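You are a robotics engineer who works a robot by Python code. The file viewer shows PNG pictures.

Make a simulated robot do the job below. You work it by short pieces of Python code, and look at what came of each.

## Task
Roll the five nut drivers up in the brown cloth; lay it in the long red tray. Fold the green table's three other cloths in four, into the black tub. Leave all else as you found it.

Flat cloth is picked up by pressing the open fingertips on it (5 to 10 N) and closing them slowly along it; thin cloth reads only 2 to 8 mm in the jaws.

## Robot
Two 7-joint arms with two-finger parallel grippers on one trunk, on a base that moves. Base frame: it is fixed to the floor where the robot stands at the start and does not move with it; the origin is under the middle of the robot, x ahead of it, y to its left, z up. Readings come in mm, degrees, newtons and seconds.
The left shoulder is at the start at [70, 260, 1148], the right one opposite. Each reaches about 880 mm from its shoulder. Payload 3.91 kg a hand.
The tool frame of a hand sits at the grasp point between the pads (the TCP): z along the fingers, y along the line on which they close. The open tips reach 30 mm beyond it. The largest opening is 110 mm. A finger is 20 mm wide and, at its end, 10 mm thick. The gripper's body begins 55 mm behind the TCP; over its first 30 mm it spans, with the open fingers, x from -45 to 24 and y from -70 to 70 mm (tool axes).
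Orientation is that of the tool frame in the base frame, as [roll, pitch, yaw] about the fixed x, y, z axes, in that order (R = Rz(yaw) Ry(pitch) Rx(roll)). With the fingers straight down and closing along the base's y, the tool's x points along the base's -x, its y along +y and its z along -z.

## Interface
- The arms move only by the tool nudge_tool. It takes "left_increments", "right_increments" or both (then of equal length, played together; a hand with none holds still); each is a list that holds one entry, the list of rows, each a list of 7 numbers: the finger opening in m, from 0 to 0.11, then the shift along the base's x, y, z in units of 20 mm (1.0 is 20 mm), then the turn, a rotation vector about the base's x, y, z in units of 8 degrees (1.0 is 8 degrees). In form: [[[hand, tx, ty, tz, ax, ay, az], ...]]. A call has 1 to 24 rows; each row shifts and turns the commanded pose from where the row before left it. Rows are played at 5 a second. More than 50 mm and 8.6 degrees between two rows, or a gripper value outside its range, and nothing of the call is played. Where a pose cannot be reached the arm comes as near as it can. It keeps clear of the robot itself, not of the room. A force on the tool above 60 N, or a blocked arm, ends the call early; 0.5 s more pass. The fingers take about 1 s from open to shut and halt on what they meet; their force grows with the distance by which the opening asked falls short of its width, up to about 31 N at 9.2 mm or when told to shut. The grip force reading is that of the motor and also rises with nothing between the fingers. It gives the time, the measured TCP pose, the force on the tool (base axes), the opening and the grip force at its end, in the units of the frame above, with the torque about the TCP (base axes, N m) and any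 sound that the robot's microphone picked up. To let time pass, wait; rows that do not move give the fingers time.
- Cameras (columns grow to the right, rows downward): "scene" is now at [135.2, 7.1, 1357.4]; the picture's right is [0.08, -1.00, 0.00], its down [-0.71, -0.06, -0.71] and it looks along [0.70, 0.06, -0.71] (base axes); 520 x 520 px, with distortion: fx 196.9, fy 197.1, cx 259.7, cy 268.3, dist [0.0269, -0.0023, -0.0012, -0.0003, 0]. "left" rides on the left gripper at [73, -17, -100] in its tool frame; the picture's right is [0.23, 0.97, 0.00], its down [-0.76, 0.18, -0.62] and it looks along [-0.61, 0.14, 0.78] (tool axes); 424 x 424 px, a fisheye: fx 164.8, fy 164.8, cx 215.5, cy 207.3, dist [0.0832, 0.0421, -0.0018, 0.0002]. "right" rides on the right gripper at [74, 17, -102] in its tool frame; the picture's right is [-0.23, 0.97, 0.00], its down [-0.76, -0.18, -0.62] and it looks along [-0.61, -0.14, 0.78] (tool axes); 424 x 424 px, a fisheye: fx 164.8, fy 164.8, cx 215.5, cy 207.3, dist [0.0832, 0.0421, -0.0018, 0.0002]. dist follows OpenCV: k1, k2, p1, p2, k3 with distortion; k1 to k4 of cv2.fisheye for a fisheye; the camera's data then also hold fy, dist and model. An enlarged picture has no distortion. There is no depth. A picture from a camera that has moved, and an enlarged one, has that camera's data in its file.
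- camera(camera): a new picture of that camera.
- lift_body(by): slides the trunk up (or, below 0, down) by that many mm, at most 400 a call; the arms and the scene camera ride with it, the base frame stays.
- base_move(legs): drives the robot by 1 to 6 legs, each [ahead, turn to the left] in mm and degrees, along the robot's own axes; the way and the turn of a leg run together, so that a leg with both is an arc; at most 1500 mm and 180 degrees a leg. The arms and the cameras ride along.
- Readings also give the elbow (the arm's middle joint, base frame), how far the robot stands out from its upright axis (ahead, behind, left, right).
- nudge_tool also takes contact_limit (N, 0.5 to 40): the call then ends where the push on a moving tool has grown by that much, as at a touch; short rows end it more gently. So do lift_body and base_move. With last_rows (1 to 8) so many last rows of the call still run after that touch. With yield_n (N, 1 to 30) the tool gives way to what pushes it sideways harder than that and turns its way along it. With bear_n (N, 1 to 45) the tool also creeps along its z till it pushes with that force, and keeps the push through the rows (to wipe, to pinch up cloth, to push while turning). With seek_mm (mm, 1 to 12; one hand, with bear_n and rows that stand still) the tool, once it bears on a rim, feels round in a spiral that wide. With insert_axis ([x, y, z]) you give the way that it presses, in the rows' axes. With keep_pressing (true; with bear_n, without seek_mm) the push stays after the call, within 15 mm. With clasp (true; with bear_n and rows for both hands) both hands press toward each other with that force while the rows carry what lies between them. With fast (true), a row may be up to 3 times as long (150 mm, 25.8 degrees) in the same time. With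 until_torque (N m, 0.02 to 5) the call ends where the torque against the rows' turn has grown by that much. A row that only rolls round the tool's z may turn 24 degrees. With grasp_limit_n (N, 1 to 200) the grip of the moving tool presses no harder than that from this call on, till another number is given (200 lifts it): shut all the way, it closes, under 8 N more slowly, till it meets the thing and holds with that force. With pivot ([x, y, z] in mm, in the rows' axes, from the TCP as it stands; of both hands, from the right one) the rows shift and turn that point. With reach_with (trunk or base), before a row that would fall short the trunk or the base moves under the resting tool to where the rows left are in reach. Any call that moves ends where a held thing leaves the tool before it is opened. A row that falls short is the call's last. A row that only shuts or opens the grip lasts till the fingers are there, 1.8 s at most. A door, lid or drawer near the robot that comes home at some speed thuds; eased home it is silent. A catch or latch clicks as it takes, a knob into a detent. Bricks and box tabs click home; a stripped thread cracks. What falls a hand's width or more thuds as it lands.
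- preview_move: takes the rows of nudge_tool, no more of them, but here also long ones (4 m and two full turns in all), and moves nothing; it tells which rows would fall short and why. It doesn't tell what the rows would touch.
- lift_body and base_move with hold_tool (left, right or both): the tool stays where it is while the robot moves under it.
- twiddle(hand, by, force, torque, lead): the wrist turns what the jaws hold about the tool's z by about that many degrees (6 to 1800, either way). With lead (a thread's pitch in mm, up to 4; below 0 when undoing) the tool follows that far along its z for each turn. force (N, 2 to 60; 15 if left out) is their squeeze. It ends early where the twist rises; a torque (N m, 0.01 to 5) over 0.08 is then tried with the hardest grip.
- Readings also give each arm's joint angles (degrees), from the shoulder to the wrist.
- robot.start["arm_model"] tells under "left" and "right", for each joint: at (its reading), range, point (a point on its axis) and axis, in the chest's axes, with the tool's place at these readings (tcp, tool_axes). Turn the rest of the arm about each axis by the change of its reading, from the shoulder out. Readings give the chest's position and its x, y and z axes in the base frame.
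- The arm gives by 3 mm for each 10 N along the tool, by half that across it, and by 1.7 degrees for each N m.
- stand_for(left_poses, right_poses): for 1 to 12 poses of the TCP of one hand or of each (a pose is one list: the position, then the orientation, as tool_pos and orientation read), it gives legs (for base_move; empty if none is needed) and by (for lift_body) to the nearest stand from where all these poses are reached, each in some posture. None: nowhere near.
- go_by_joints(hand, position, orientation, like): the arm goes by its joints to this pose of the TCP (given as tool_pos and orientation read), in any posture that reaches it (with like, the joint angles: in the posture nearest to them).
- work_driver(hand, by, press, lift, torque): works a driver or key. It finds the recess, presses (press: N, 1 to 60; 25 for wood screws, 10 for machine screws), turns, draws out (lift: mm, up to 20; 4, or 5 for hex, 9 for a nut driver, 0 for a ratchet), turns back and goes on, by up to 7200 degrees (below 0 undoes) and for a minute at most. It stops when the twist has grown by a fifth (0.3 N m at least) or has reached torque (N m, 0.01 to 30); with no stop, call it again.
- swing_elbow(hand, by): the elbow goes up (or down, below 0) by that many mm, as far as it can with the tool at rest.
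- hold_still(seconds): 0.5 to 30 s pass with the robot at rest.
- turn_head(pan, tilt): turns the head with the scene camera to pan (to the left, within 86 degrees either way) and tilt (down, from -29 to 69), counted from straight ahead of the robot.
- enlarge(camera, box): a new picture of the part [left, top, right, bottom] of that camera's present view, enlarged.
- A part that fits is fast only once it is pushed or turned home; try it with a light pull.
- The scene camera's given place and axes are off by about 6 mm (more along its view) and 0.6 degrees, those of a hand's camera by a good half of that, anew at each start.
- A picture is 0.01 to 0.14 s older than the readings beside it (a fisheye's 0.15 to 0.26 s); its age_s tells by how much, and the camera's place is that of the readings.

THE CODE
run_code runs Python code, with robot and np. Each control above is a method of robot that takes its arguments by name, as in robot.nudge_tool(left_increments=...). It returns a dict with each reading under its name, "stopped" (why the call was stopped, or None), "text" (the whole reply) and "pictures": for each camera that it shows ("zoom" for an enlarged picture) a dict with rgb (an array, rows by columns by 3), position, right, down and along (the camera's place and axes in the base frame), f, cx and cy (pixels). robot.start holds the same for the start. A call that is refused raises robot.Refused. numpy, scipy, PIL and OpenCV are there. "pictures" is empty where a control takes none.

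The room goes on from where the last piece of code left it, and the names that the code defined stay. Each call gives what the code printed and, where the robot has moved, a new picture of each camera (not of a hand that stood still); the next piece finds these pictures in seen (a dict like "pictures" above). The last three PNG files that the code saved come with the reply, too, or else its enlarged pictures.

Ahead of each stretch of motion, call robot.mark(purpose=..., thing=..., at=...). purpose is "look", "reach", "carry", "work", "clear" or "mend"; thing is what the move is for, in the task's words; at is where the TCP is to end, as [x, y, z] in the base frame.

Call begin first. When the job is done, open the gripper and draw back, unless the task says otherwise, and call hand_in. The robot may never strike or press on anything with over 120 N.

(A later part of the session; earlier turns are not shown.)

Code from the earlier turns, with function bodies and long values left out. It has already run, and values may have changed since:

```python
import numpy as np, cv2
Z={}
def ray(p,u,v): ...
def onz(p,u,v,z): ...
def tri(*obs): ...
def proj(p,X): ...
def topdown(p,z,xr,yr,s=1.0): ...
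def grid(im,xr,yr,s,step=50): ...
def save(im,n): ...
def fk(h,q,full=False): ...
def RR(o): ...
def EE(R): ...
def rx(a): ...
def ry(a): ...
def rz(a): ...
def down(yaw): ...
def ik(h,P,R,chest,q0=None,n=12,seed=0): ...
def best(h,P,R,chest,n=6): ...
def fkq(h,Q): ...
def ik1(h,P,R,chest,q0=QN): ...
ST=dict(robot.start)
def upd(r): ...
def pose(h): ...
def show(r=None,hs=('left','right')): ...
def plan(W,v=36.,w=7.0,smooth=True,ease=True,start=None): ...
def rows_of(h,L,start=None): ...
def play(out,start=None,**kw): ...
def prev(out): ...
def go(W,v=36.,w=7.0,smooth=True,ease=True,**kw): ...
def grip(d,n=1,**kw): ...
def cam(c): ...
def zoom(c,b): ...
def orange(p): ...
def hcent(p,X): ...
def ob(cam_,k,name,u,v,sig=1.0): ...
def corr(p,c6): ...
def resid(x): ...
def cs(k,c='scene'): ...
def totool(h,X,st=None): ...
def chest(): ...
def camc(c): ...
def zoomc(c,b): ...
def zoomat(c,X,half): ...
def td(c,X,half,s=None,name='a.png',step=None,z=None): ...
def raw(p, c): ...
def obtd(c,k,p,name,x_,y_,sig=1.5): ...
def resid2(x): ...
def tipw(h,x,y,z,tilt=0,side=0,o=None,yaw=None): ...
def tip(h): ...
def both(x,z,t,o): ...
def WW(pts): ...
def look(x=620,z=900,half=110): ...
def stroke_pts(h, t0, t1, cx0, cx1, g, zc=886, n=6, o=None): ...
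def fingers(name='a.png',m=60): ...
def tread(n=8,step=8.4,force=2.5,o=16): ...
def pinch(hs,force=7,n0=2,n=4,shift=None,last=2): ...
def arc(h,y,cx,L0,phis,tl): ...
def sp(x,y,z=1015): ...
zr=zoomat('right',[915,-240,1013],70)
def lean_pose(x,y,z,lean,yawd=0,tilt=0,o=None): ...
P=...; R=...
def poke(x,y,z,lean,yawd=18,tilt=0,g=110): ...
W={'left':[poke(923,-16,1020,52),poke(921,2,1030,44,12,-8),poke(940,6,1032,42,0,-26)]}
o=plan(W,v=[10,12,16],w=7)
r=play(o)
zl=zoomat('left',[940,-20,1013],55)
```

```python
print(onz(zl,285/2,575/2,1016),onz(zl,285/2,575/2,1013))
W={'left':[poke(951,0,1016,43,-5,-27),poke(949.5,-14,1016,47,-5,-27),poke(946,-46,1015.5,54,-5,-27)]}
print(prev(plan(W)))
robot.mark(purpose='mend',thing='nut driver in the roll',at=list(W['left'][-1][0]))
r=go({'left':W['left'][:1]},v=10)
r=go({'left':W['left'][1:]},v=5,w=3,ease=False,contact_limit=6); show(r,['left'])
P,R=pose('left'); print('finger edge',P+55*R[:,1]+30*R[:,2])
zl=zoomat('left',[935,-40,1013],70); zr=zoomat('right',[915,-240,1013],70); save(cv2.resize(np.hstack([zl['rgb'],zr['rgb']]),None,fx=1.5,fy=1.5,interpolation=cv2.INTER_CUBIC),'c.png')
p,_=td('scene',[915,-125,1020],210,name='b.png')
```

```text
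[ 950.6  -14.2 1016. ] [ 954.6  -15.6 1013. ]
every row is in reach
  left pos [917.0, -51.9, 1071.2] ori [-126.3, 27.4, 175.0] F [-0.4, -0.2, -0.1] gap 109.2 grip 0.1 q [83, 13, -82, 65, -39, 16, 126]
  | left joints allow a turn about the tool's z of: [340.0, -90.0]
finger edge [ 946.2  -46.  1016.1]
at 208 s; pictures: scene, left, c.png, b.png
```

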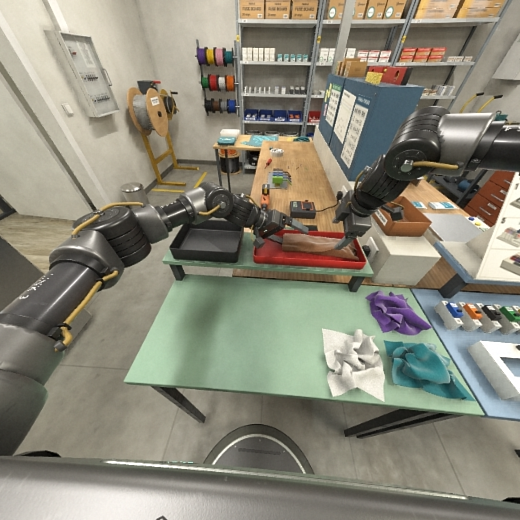

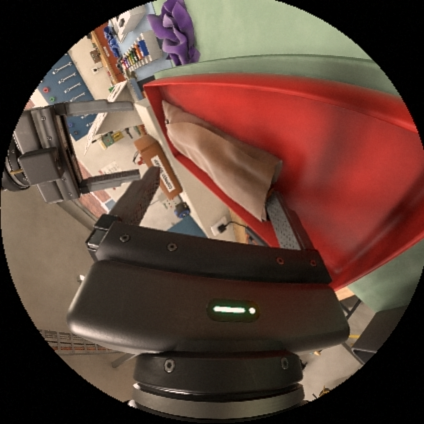

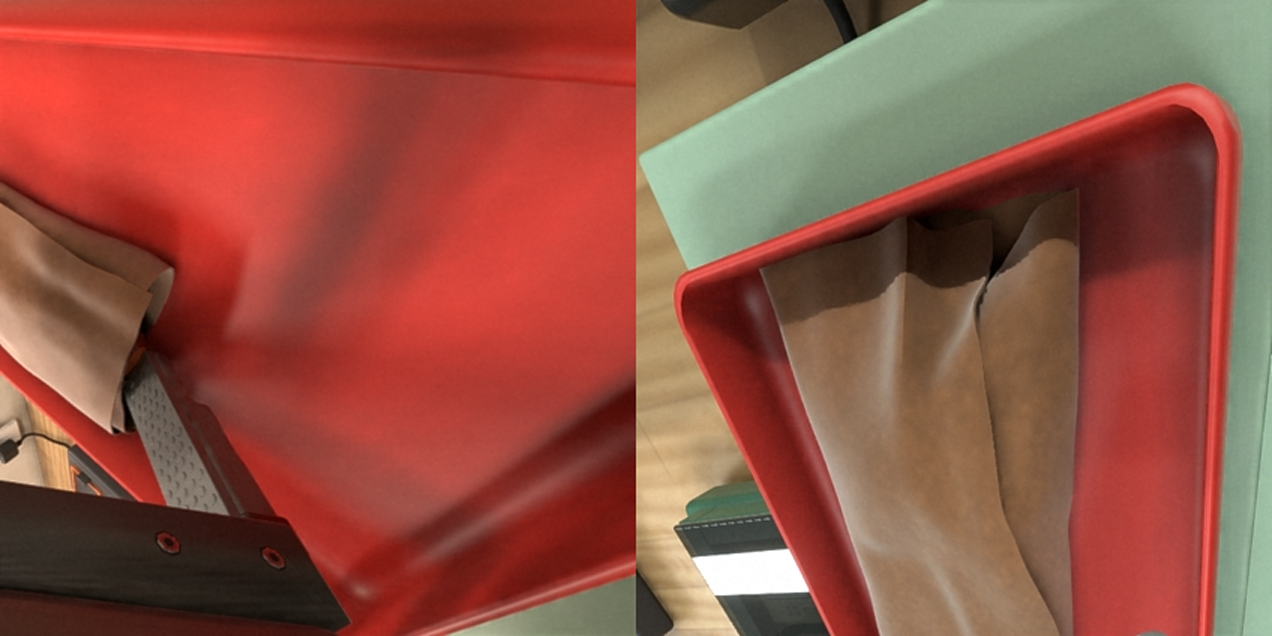

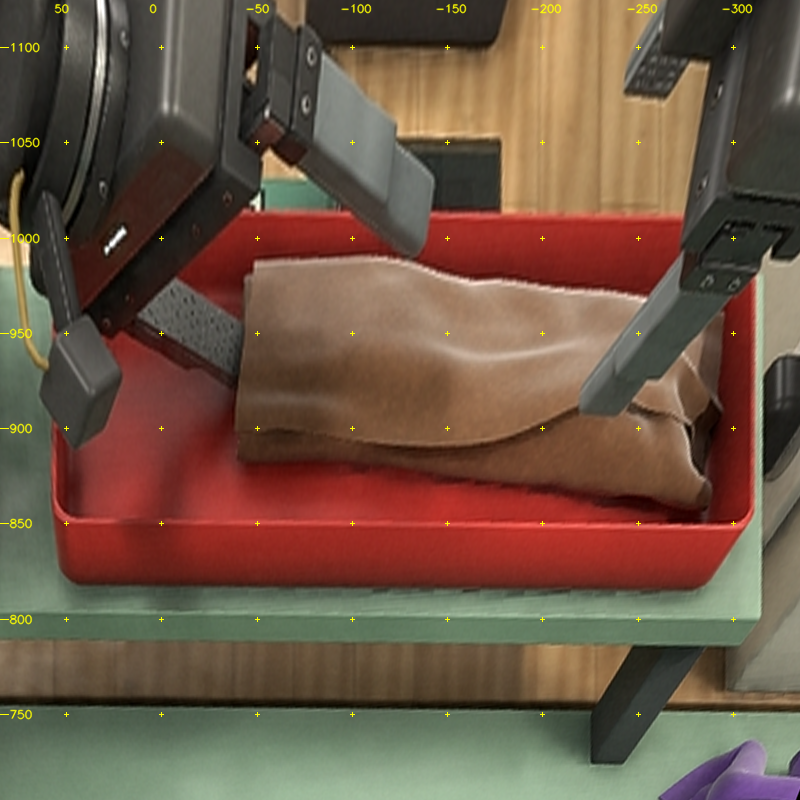

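```python
robot.mark(purpose='mend',thing='brown cloth roll',at=[912,-225,1052])
W={'right':[tipw('right',918,-222,1052,-12,4,14)]}
o=plan(W,v=16); print(prev(o)); r=play(o)
pr,Rr=pose('right')
r=go({'right':[(pr+[0,0,-34],Rr,14)]},v=4,ease=False,contact_limit=2.5); show(r,['right']); print(tip('right'))
robot.mark(purpose='mend',thing='nut driver in the roll',at=list(poke(944,-64,1015.5,58,-5,-27)[0]))
r=go({'left':[poke(944,-64,1015.5,58,-5,-27)]},v=5,w=3,ease=False,contact_limit=6); show(r)
P,R=pose('left'); print('finger edge',P+55*R[:,1]+30*R[:,2])
zl=zoomat('left',[935,-60,1013],70); zr=zoomat('right',[915,-250,1013],60); save(cv2.resize(np.hstack([zl['rgb'],zr['rgb']]),None,fx=1.5,fy=1.5,interpolation=cv2.INTER_CUBIC),'c.png')
p,_=td('scene',[915,-125,1020],210,name='b.png')
```

```text
every row is in reach
STOPPED: stopped in row 9 (right hand): the force on the tool changed by as much as was asked; the commanded pose now lies on the row's line, as far along as the tool got
  right pos [911.5, -224.4, 1055.0] ori [-168.2, 4.2, -89.0] F [0.6, 0.4, 0.5] gap 13.9 grip 0.1 q [109, 19, -119, 69, -63, 18, 52]
  | right joints allow a turn about the tool's z of: [130.0, -240.0]
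  | stopped in row 9 (right hand): the force on the tool changed by as much as was asked; the commanded pose now lies on the row's line, as far along as the tool got
[ 917.6 -222.1 1025.7]
  left pos [914.9, -65.1, 1071.9] ori [-121.9, 27.2, 175.3] F [-0.6, -0.1, 2.1] gap 109.0 grip 0.0 q [82, 12, -81, 63, -37, 19, 125]
  right pos [911.5, -224.4, 1055.1] ori [-168.2, 4.2, -89.0] F [0.3, 0.2, 0.2] gap 13.9 grip 0.0 q [109, 19, -119, 69, -63, 18, 52]
  | left joints allow a turn about the tool's z of: [340.0, -100.0]
finger edge [ 943.7  -63.9 1016.3]
at 213 s; pictures: scene, right, left, c.png, b.png
```

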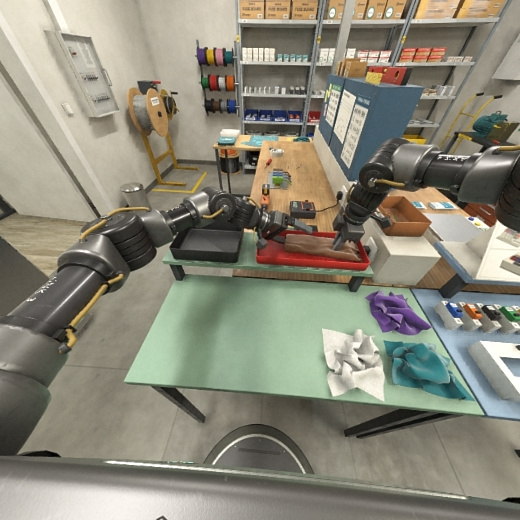

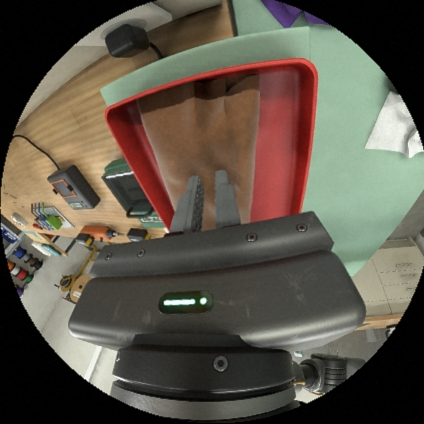

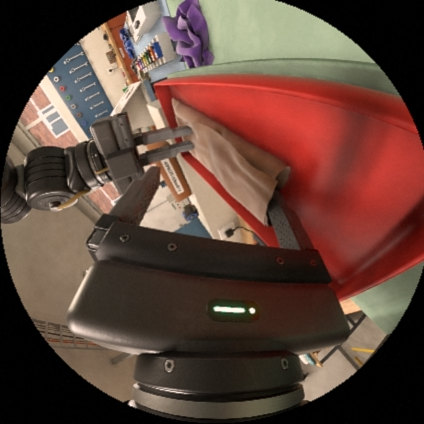

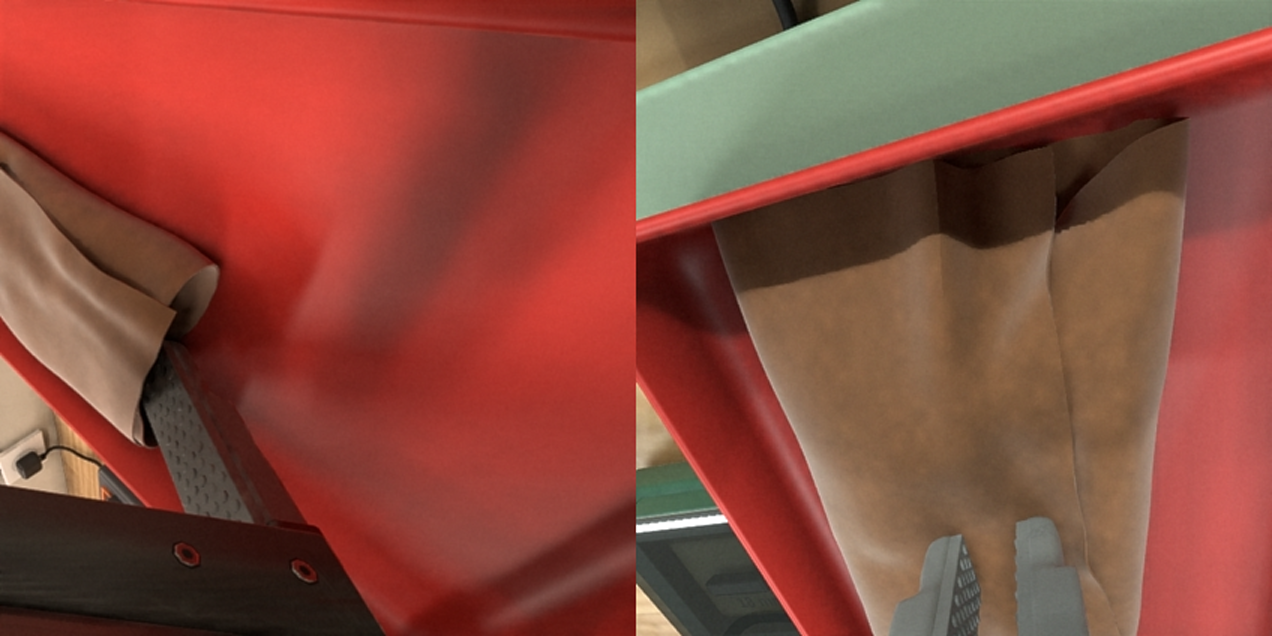

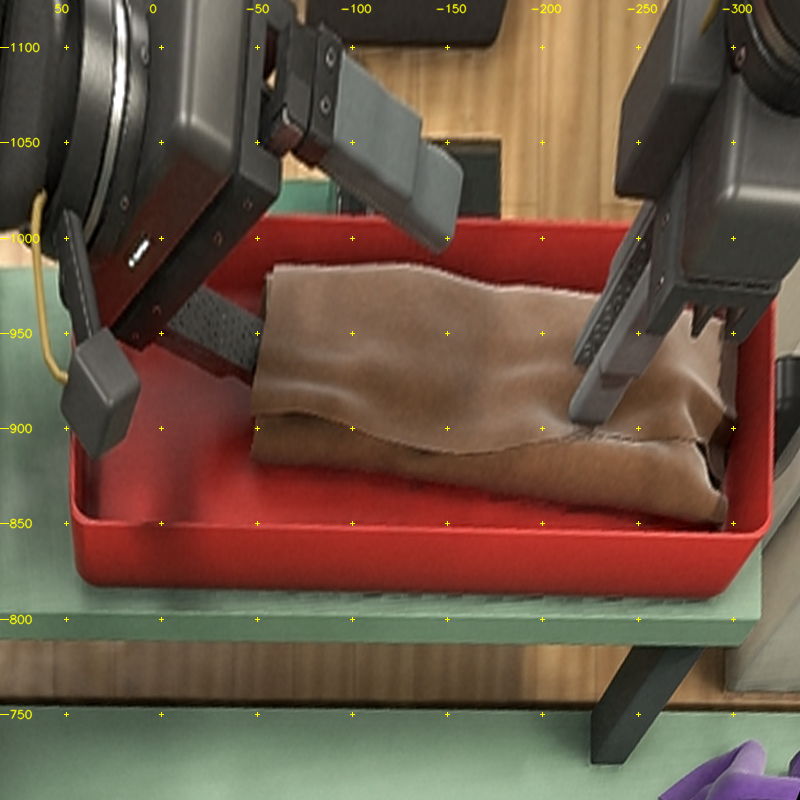

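```python
robot.mark(purpose='clear',thing='brown cloth roll',at=[850,-15,1130])
pr,Rr=pose('right')
W={'left':[poke(935,-32,1033,52,-5,-27),poke(905,-15,1075,42,-5,-25)],'right':[(pr+[-4,0,28],Rr,16),tipw('right',880,-215,1085,-15,8,24)]}
o=plan(W,v=[14,22],w=7); print(prev(o)); r=play(o); show(r)
zl=zoomat('left',[930,-70,1013],70); zr=zoomat('right',[915,-250,1013],75); save(cv2.resize(np.hstack([zl['rgb'],zr['rgb']]),None,fx=1.5,fy=1.5,interpolation=cv2.INTER_CUBIC),'c.png')
p,_=td('scene',[915,-135,1020],200,name='b.png')
pr_,_=td('right',[915,-180,1015],140,name='a.png')
```

```text
every row is in reach
  left pos [879.3, -32.8, 1128.1] ori [-138.1, 24.6, 174.9] F [-0.4, -0.2, -0.2] gap 109.2 grip 0.1 q [92, 16, -80, 79, -53, 5, 140]
  right pos [872.9, -218.6, 1114.0] ori [-164.6, 7.6, -88.2] F [0.1, -0.2, 0.1] gap 23.5 grip 0.0 q [115, 27, -112, 85, -65, 14, 59]
  | left joints allow a turn about the tool's z of: [350.0, -40.0]
  | right joints allow a turn about the tool's z of: [120.0, -240.0]
at 214 s; pictures: scene, right, left, c.png, b.png, a.png
```

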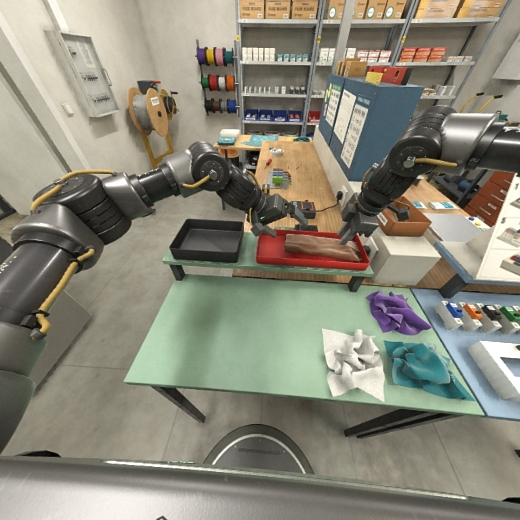

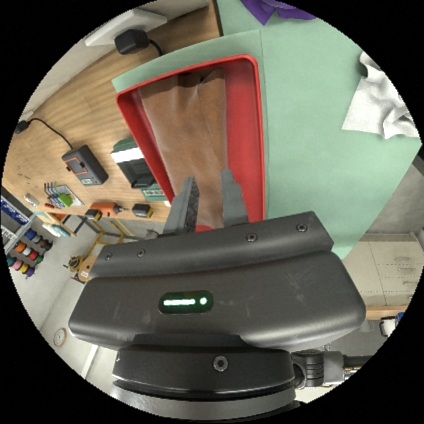

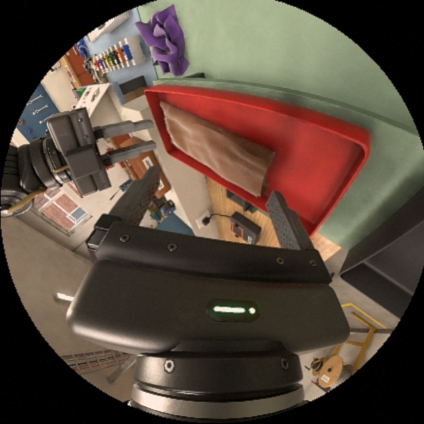

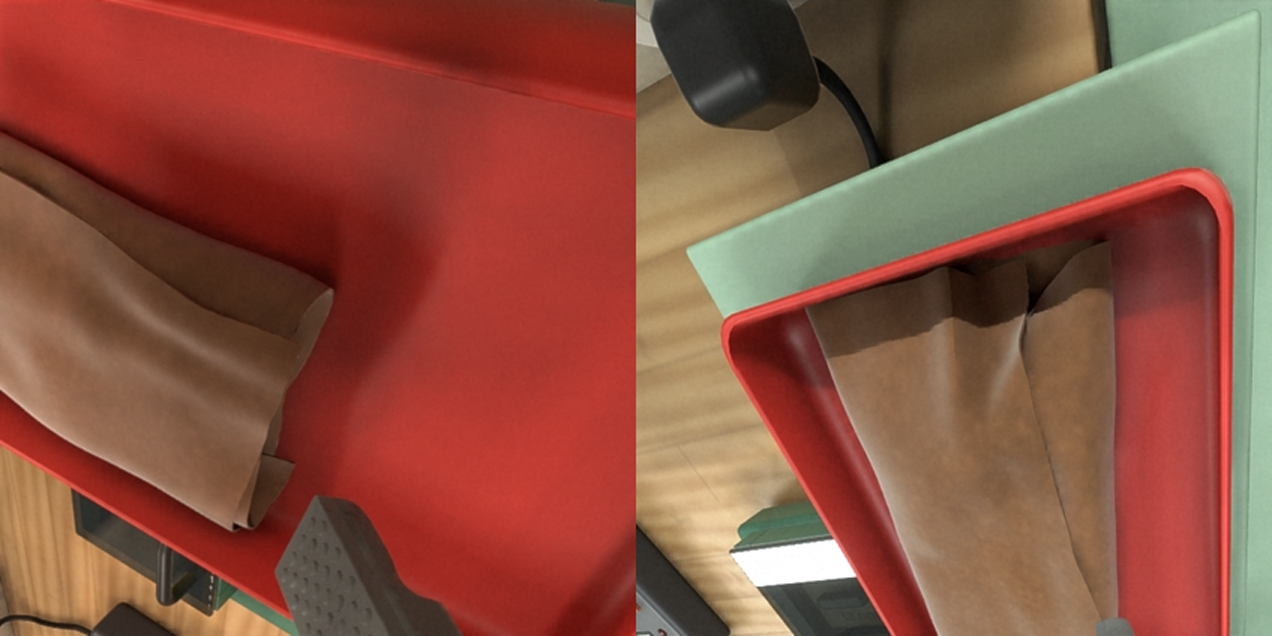

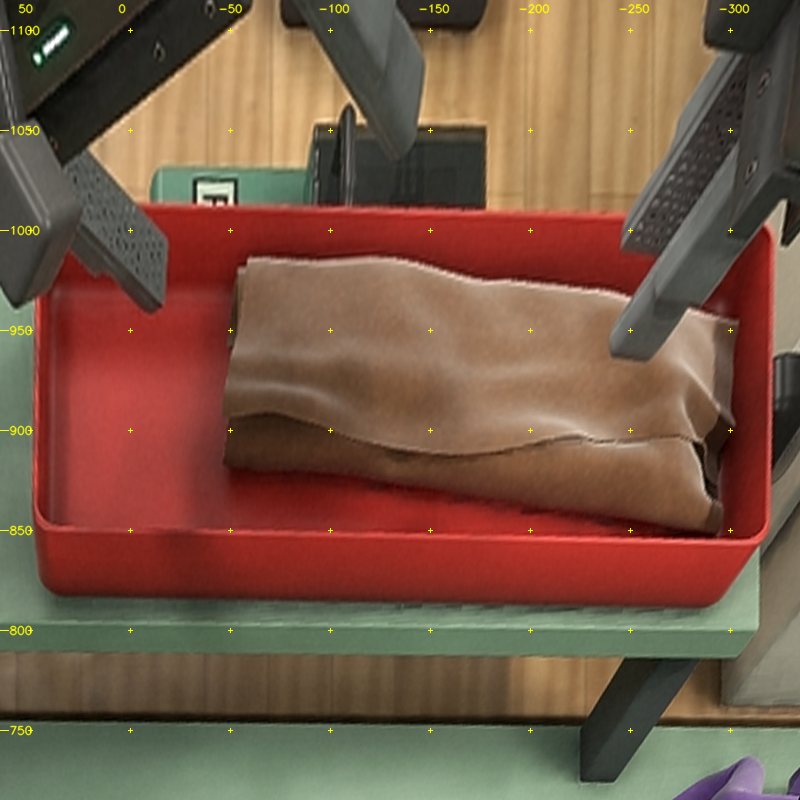

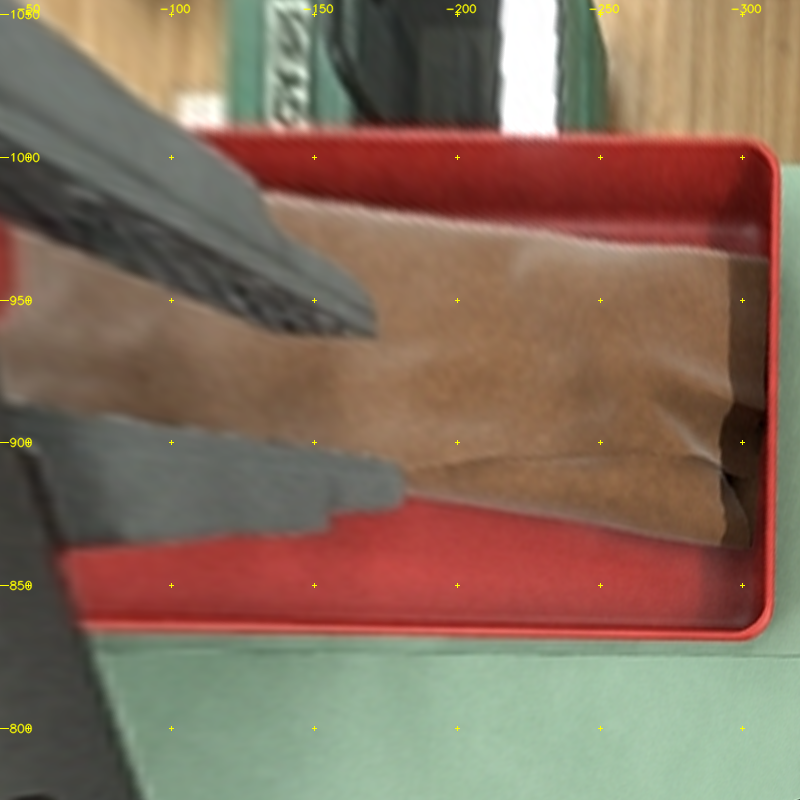

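```python
robot.mark(purpose='work',thing='brown cloth roll',at=[875,-115,1050])
W={'left':[tipw('left',925,-100,1075,-33,10,30,yaw=105),tipw('left',946,-116,1042,-34,6,6)],'right':[tipw('right',925,-230,1062,-13,6,16),tipw('right',944,-234,1034,-12,5,14)]}
o=plan(W,v=[26,16],w=7.5); print(prev(o))
```

```text
every row is in reach
at 214 s; pictures: scene
```

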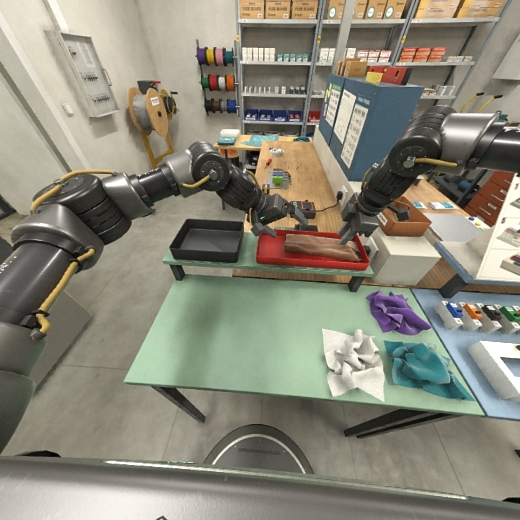

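```python
r=play(o); show(r)
rl=[[0.006,0,0,0,0,0,0]]*5+[[0.006,-0.2,0,0,0,0,0]]+[[0.006,-0.4,0,0,0,0,0]]*7+[[0.006,-0.2,0,0,0,0,0]]
rr=[[0.014,0,0,0,0,0,0]]*5+[[0.014,-0.2,0,0,0,0,0]]+[[0.014,-0.35,0,0,0,0,0]]*7+[[0.014,-0.2,0,0,0,0,0]]
r=upd(robot.nudge_tool(left_increments=[rl],right_increments=[rr],bear_n=2)); show(r); print(tip('left'),tip('right'))
zl=zoomat('left',[905,-80,1013],70); zr=zoomat('right',[900,-260,1013],65); save(cv2.resize(np.hstack([zl['rgb'],zr['rgb']]),None,fx=1.5,fy=1.5,interpolation=cv2.INTER_CUBIC),'c.png')
p,_=td('scene',[915,-135,1020],200,name='b.png')
```

```text
left pos [928.5, -113.8, 1066.2] ori [145.9, 5.0, 86.4] F [-0.1, 0.0, -0.1] gap 7.0 grip 0.0 q [106, -21, -121, 47, -54, 5, 74]
  right pos [937.1, -237.2, 1062.7] ori [-167.9, 5.2, -89.0] F [0.1, 0.2, 0.1] gap 14.4 grip 0.0 q [107, 17, -120, 59, -63, 22, 45]
  | left joints allow a turn about the tool's z of: [40.0, -200.0]
  | right joints allow a turn about the tool's z of: [140.0, -230.0]
  left pos [869.6, -114.4, 1059.2] ori [145.9, 5.0, 86.5] F [-0.1, -0.1, -0.1] gap 7.0 grip 0.0 q [108, -16, -115, 67, -59, -5, 85]
  right pos [882.6, -236.6, 1053.9] ori [-167.8, 5.2, -89.1] F [1.7, 0.5, 2.7] gap 14.2 grip 0.1 q [109, 25, -114, 79, -65, 12, 55]
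  | left joints allow a turn about the tool's z of: [70.0, -110.0]
  | right joints allow a turn about the tool's z of: [120.0, -240.0]
[ 886.3 -117.6 1034.5] [ 888.9 -233.8 1024.7]
at 221 s; pictures: scene, right, left, c.png, b.png
```

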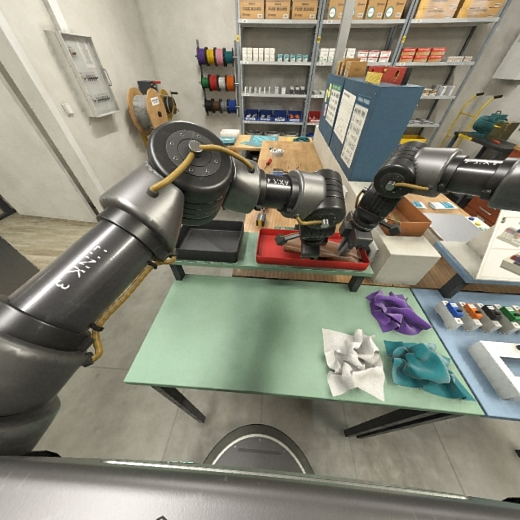

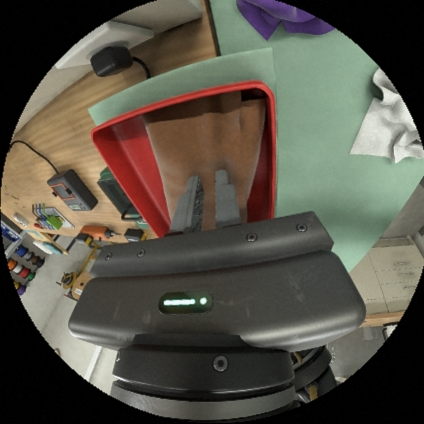

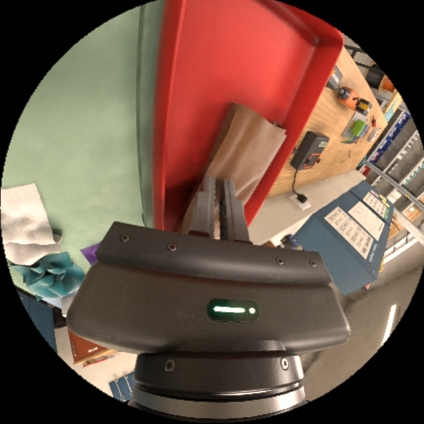

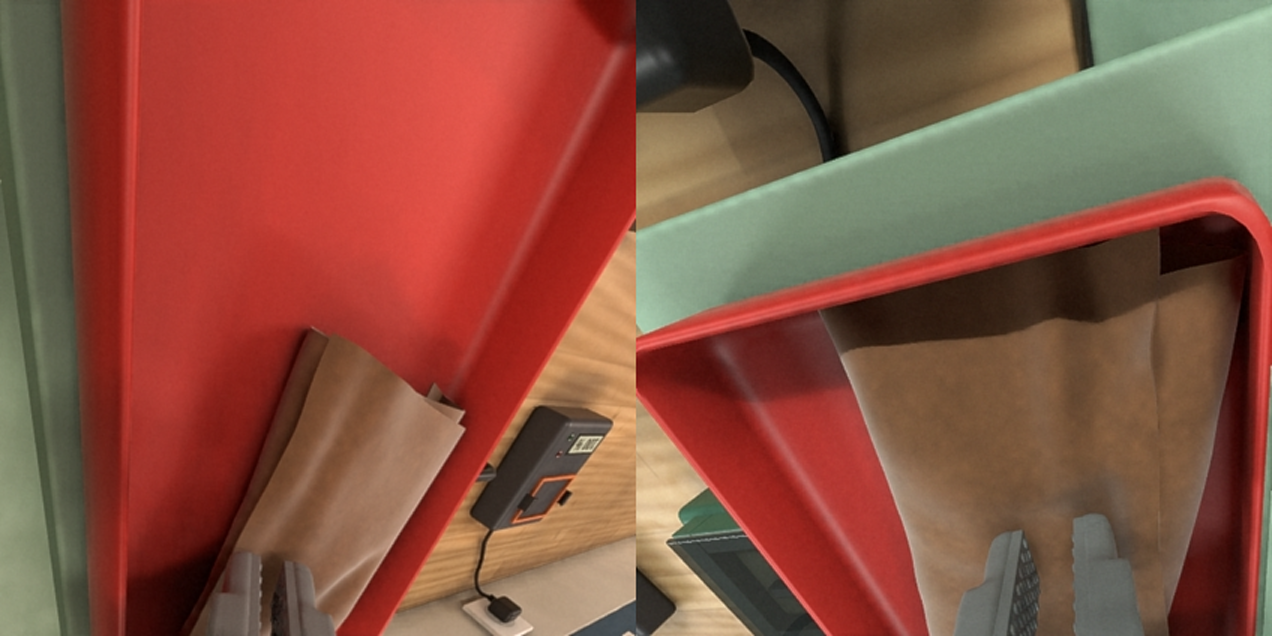

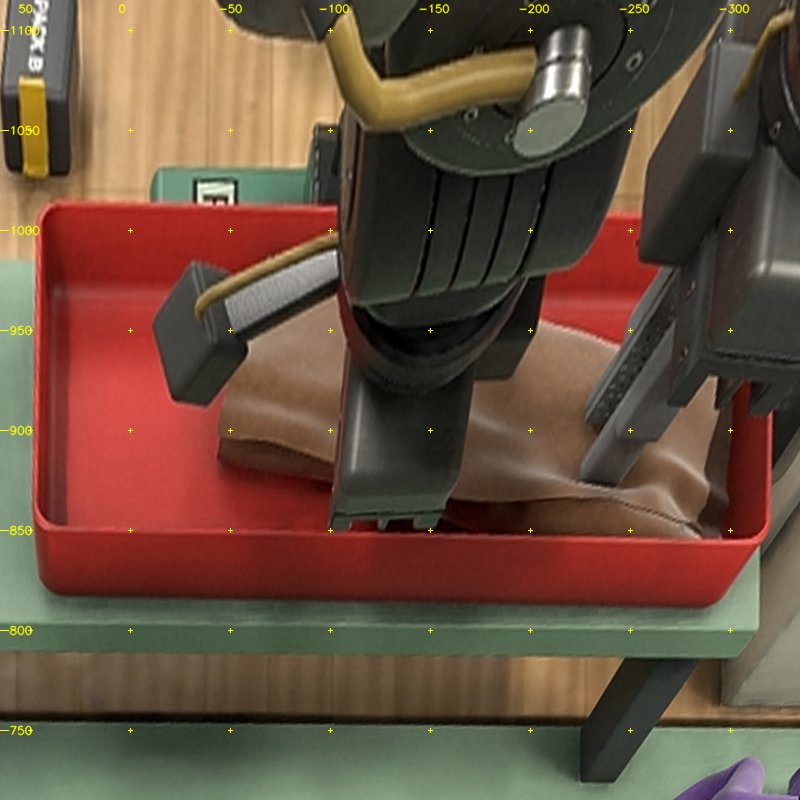

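```python
robot.mark(purpose='mend',thing='brown cloth roll',at=[925,-112,1055])
r=go({'left':[tipw('left',905,-117,1046,-34,6,6),tipw('left',946,-116,1042,-34,6,6)]},v=20)
r=go({'left':[tipw('left',946,-116,1018,-34,6,6)]},v=3,ease=False,contact_limit=2); show(r,['left']); tl=tip('left'); print(tl)
zl=zoomat('left',[925,-90,1013],70); save(cv2.resize(zl['rgb'],None,fx=1.5,fy=1.5,interpolation=cv2.INTER_CUBIC),'c.png')
```

```text
STOPPED: stopped in row 5 (left hand): the force on the tool changed by as much as was asked; the commanded pose now lies on the row's line, as far along as the tool got
  left pos [929.7, -112.6, 1059.0] ori [145.9, 5.0, 86.4] F [-0.3, 0.0, 0.8] gap 7.0 grip 0.0 q [104, -20, -119, 46, -55, 3, 72]
  | left joints allow a turn about the tool's z of: [40.0, -200.0]
  | stopped in row 5 (left hand): the force on the tool changed by as much as was asked; the commanded pose now lies on the row's line, as far along as the tool got
[ 946.4 -115.8 1034.3]
at 224 s; pictures: scene, left, c.png
```

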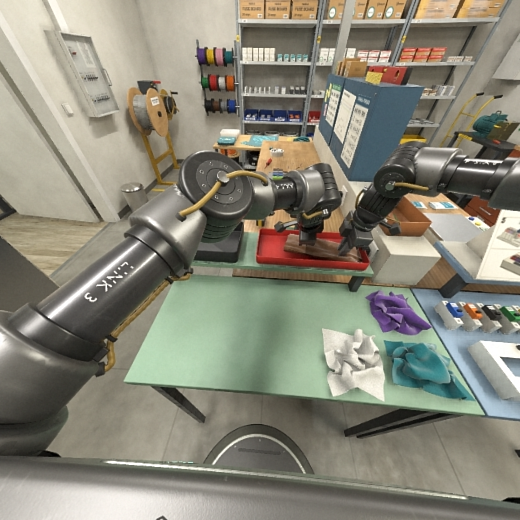

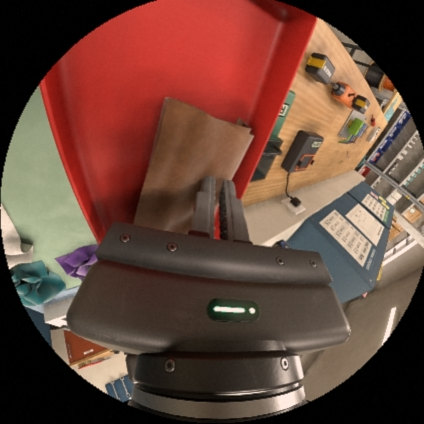

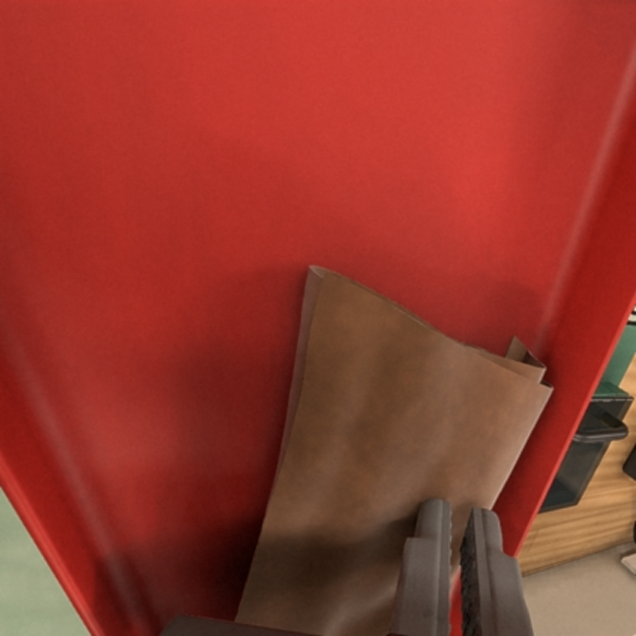

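```python
robot.mark(purpose='work',thing='brown cloth roll',at=[880,-112,1055])
pr,Rr=pose('right')
W={'left':[tipw('left',943,-116,1032.3,-34,6,6),tipw('left',898,-116,1030,-34,6,6)],'right':[(pr+[-1,0,-0.5],Rr,14),(pr+[-12,0,-0.5],Rr,14)]}
r=go(W,v=[3,7]); show(r)
robot.mark(purpose='clear',thing='brown cloth roll',at=[830,-70,1110])
pl,Rl=pose('left'); pr,Rr=pose('right')
W={'left':[(pl+[-4,0,26],Rl,10),tipw('left',850,-80,1088,-28,8,21)],'right':[(pr+[-2,0,30],Rr,16),tipw('right',845,-240,1085,-14,8,21)]}
r=go(W,v=[16,24]); show(r)
pl_,i1=td('left',[905,-100,1015],100,name=None,s=3.3); pr_,i2=td('right',[905,-230,1015],100,name=None,s=3.3); save(np.hstack([i1,i2]),'a.png')
p,_=td('scene',[915,-135,1020],200,name='b.png')
```

```text
left pos [880.6, -113.1, 1055.2] ori [145.8, 5.0, 86.9] F [0.6, -0.2, 0.5] gap 6.7 grip 0.0 q [106, -16, -114, 63, -59, -5, 82]
  right pos [871.0, -236.9, 1054.0] ori [-167.9, 5.2, -89.0] F [1.0, 0.3, 1.2] gap 14.4 grip 0.0 q [109, 27, -114, 83, -65, 11, 57]
  | left joints allow a turn about the tool's z of: [70.0, -120.0]
  | right joints allow a turn about the tool's z of: [120.0, -240.0]
  left pos [836.8, -75.3, 1113.6] ori [151.7, 7.0, 86.3] F [-0.2, -0.2, -0.1] gap 22.1 grip 0.0 q [114, -7, -107, 79, -64, 0, 87]
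  right pos [837.9, -243.9, 1113.0] ori [-165.9, 7.7, -88.2] F [0.1, 0.1, 0.0] gap 21.6 grip 0.0 q [115, 33, -109, 93, -69, 12, 60]
  | left joints allow a turn about the tool's z of: [160.0, -90.0]
  | right joints allow a turn about the tool's z of: [110.0, -240.0]
at 228 s; pictures: scene, right, left, a.png, b.png
```

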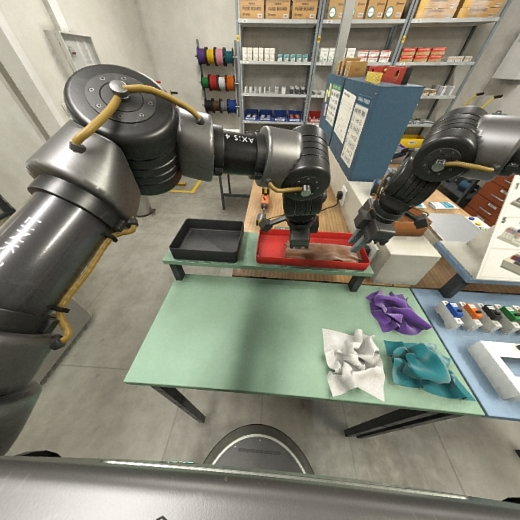

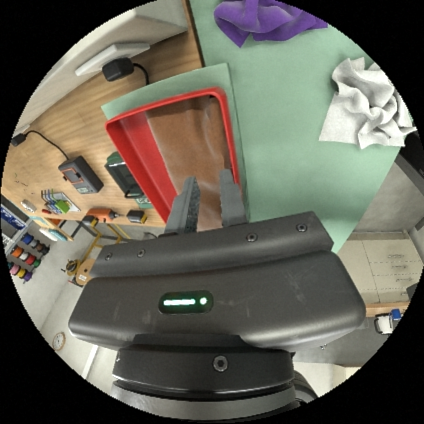

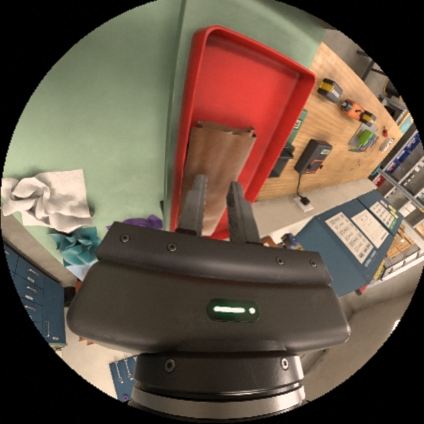

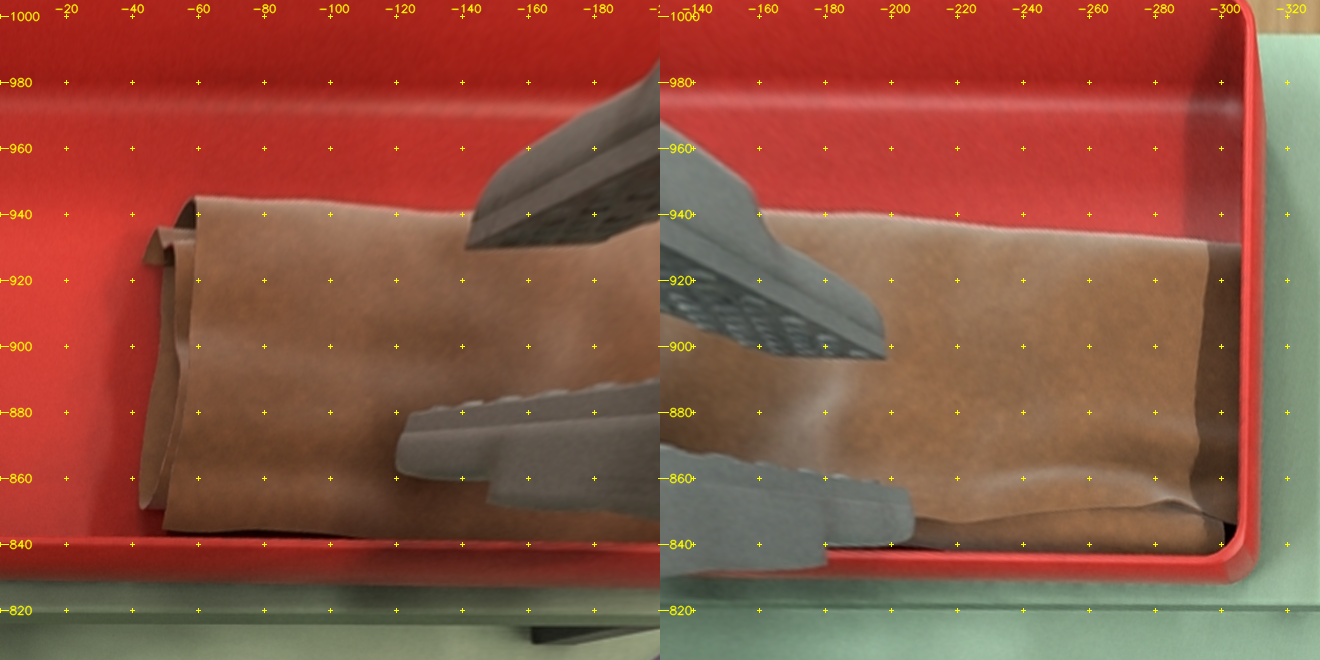

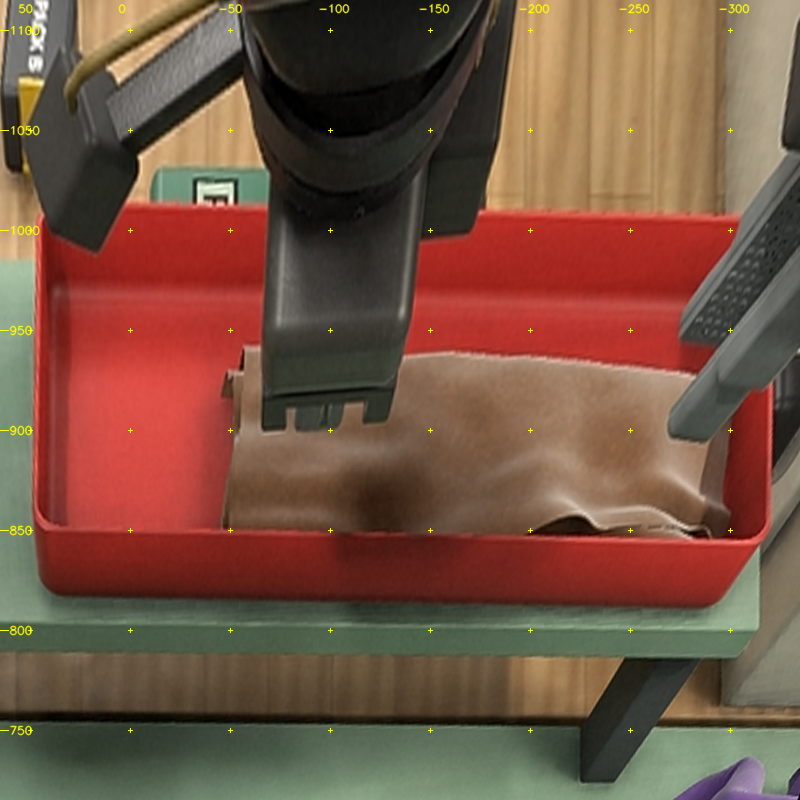

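```python
ps,i1=td('scene',[595,-250,885],115,name=None,s=3)
xr=(480,710); yr=(-365,-135)
i2=grid(topdown(Z['wh1'],885,xr,yr,3),xr,yr,3,20)
save(np.hstack([i1,i2]),'a.png')
pt,i1=td('scene',[600,-440,885],115,name=None,s=3); pp,i2=td('scene',[780,-430,885],115,name=None,s=3); save(np.hstack([i1,i2]),'b.png')
Z['w_s']=ps; Z['t_s']=pt; Z['p_s']=pp
```

```text
at 228 s; pictures: a.png, b.png
```

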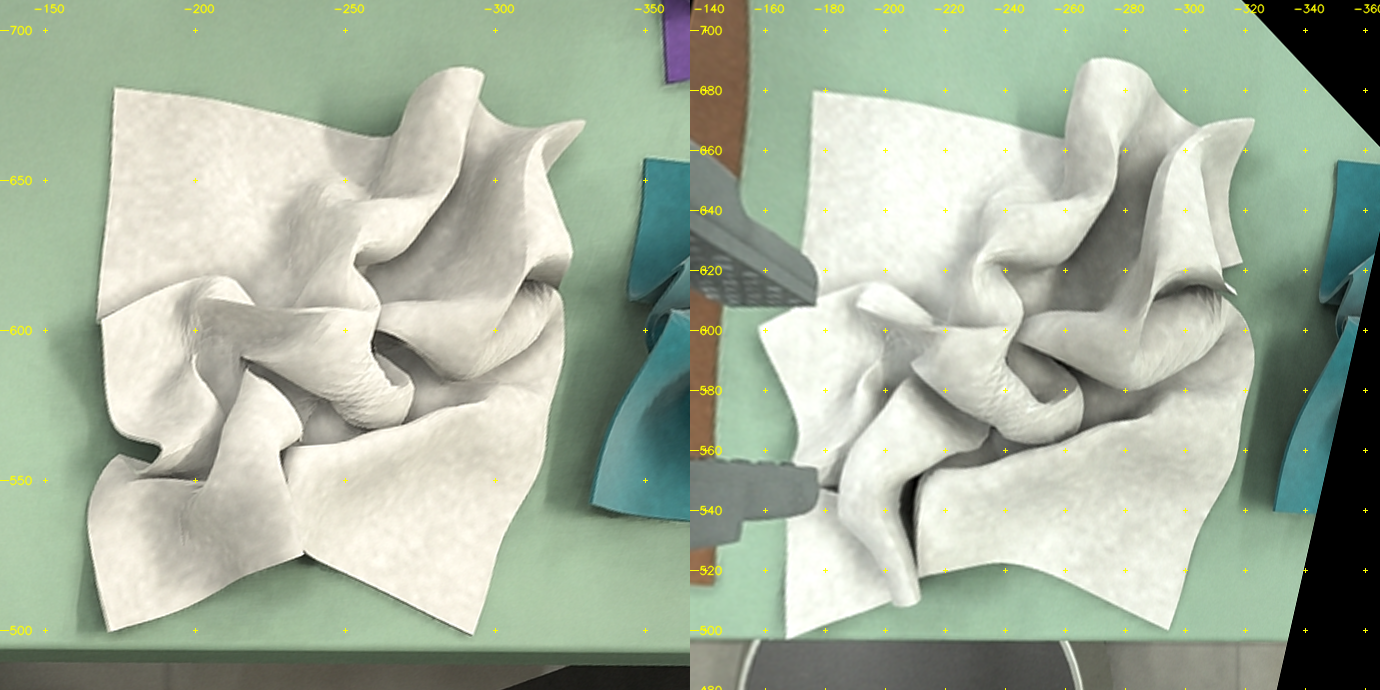

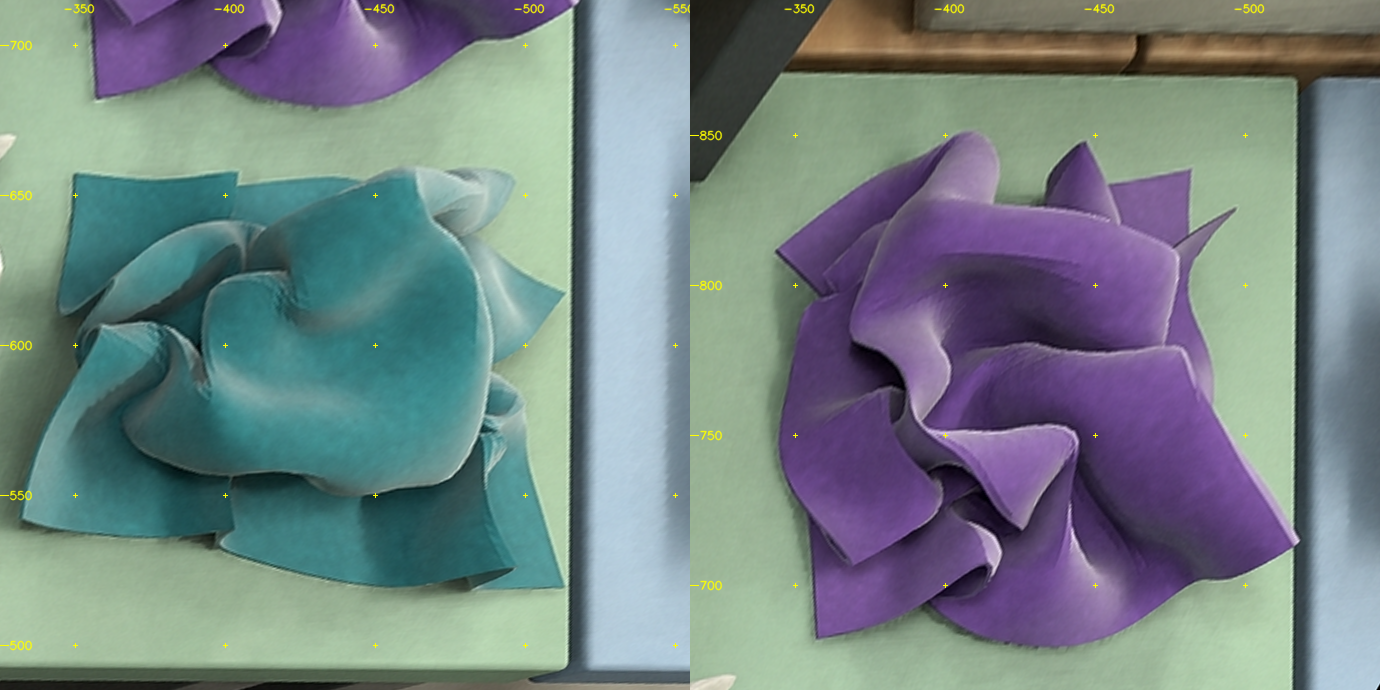

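```python
p=camc('scene'); save(cv2.resize(p['rgb'],(1040,1040),interpolation=cv2.INTER_CUBIC),'a.png')
td('scene',[670,-335,882],200,name='b.png')
show(); print(ST['head pan, tilt'],ST['trunk travel left (down, up)'],ST['stands out'],ST['chest position'])
print(list(Z.keys()))
```

```text
left pos [836.8, -75.3, 1113.6] ori [151.7, 7.0, 86.3] F [-0.2, -0.2, -0.1] gap 22.1 grip 0.0 q [114, -7, -107, 79, -64, 0, 87]
  right pos [837.9, -243.9, 1113.0] ori [-165.9, 7.7, -88.2] F [0.1, 0.1, 0.0] gap 21.6 grip 0.0 q [115, 33, -109, 93, -69, 12, 60]
[4.7, 45.1] [-757.0, 183.0] [650.0, 280.0, 320.0, 520.0] [231.3, -0.4, 1246.1]
['a', 'b', 'c', 'l1', 'r1', 'r2', 't', 's1', 's1b', 's1c', 'r3', 'r4', 'l2', 'r5', 'rh', 'pl0', 'pr0', 'wh0', 'pu0', 'wh1', 'w_s', 't_s', 'p_s']
at 228 s; pictures: a.png, b.png
```

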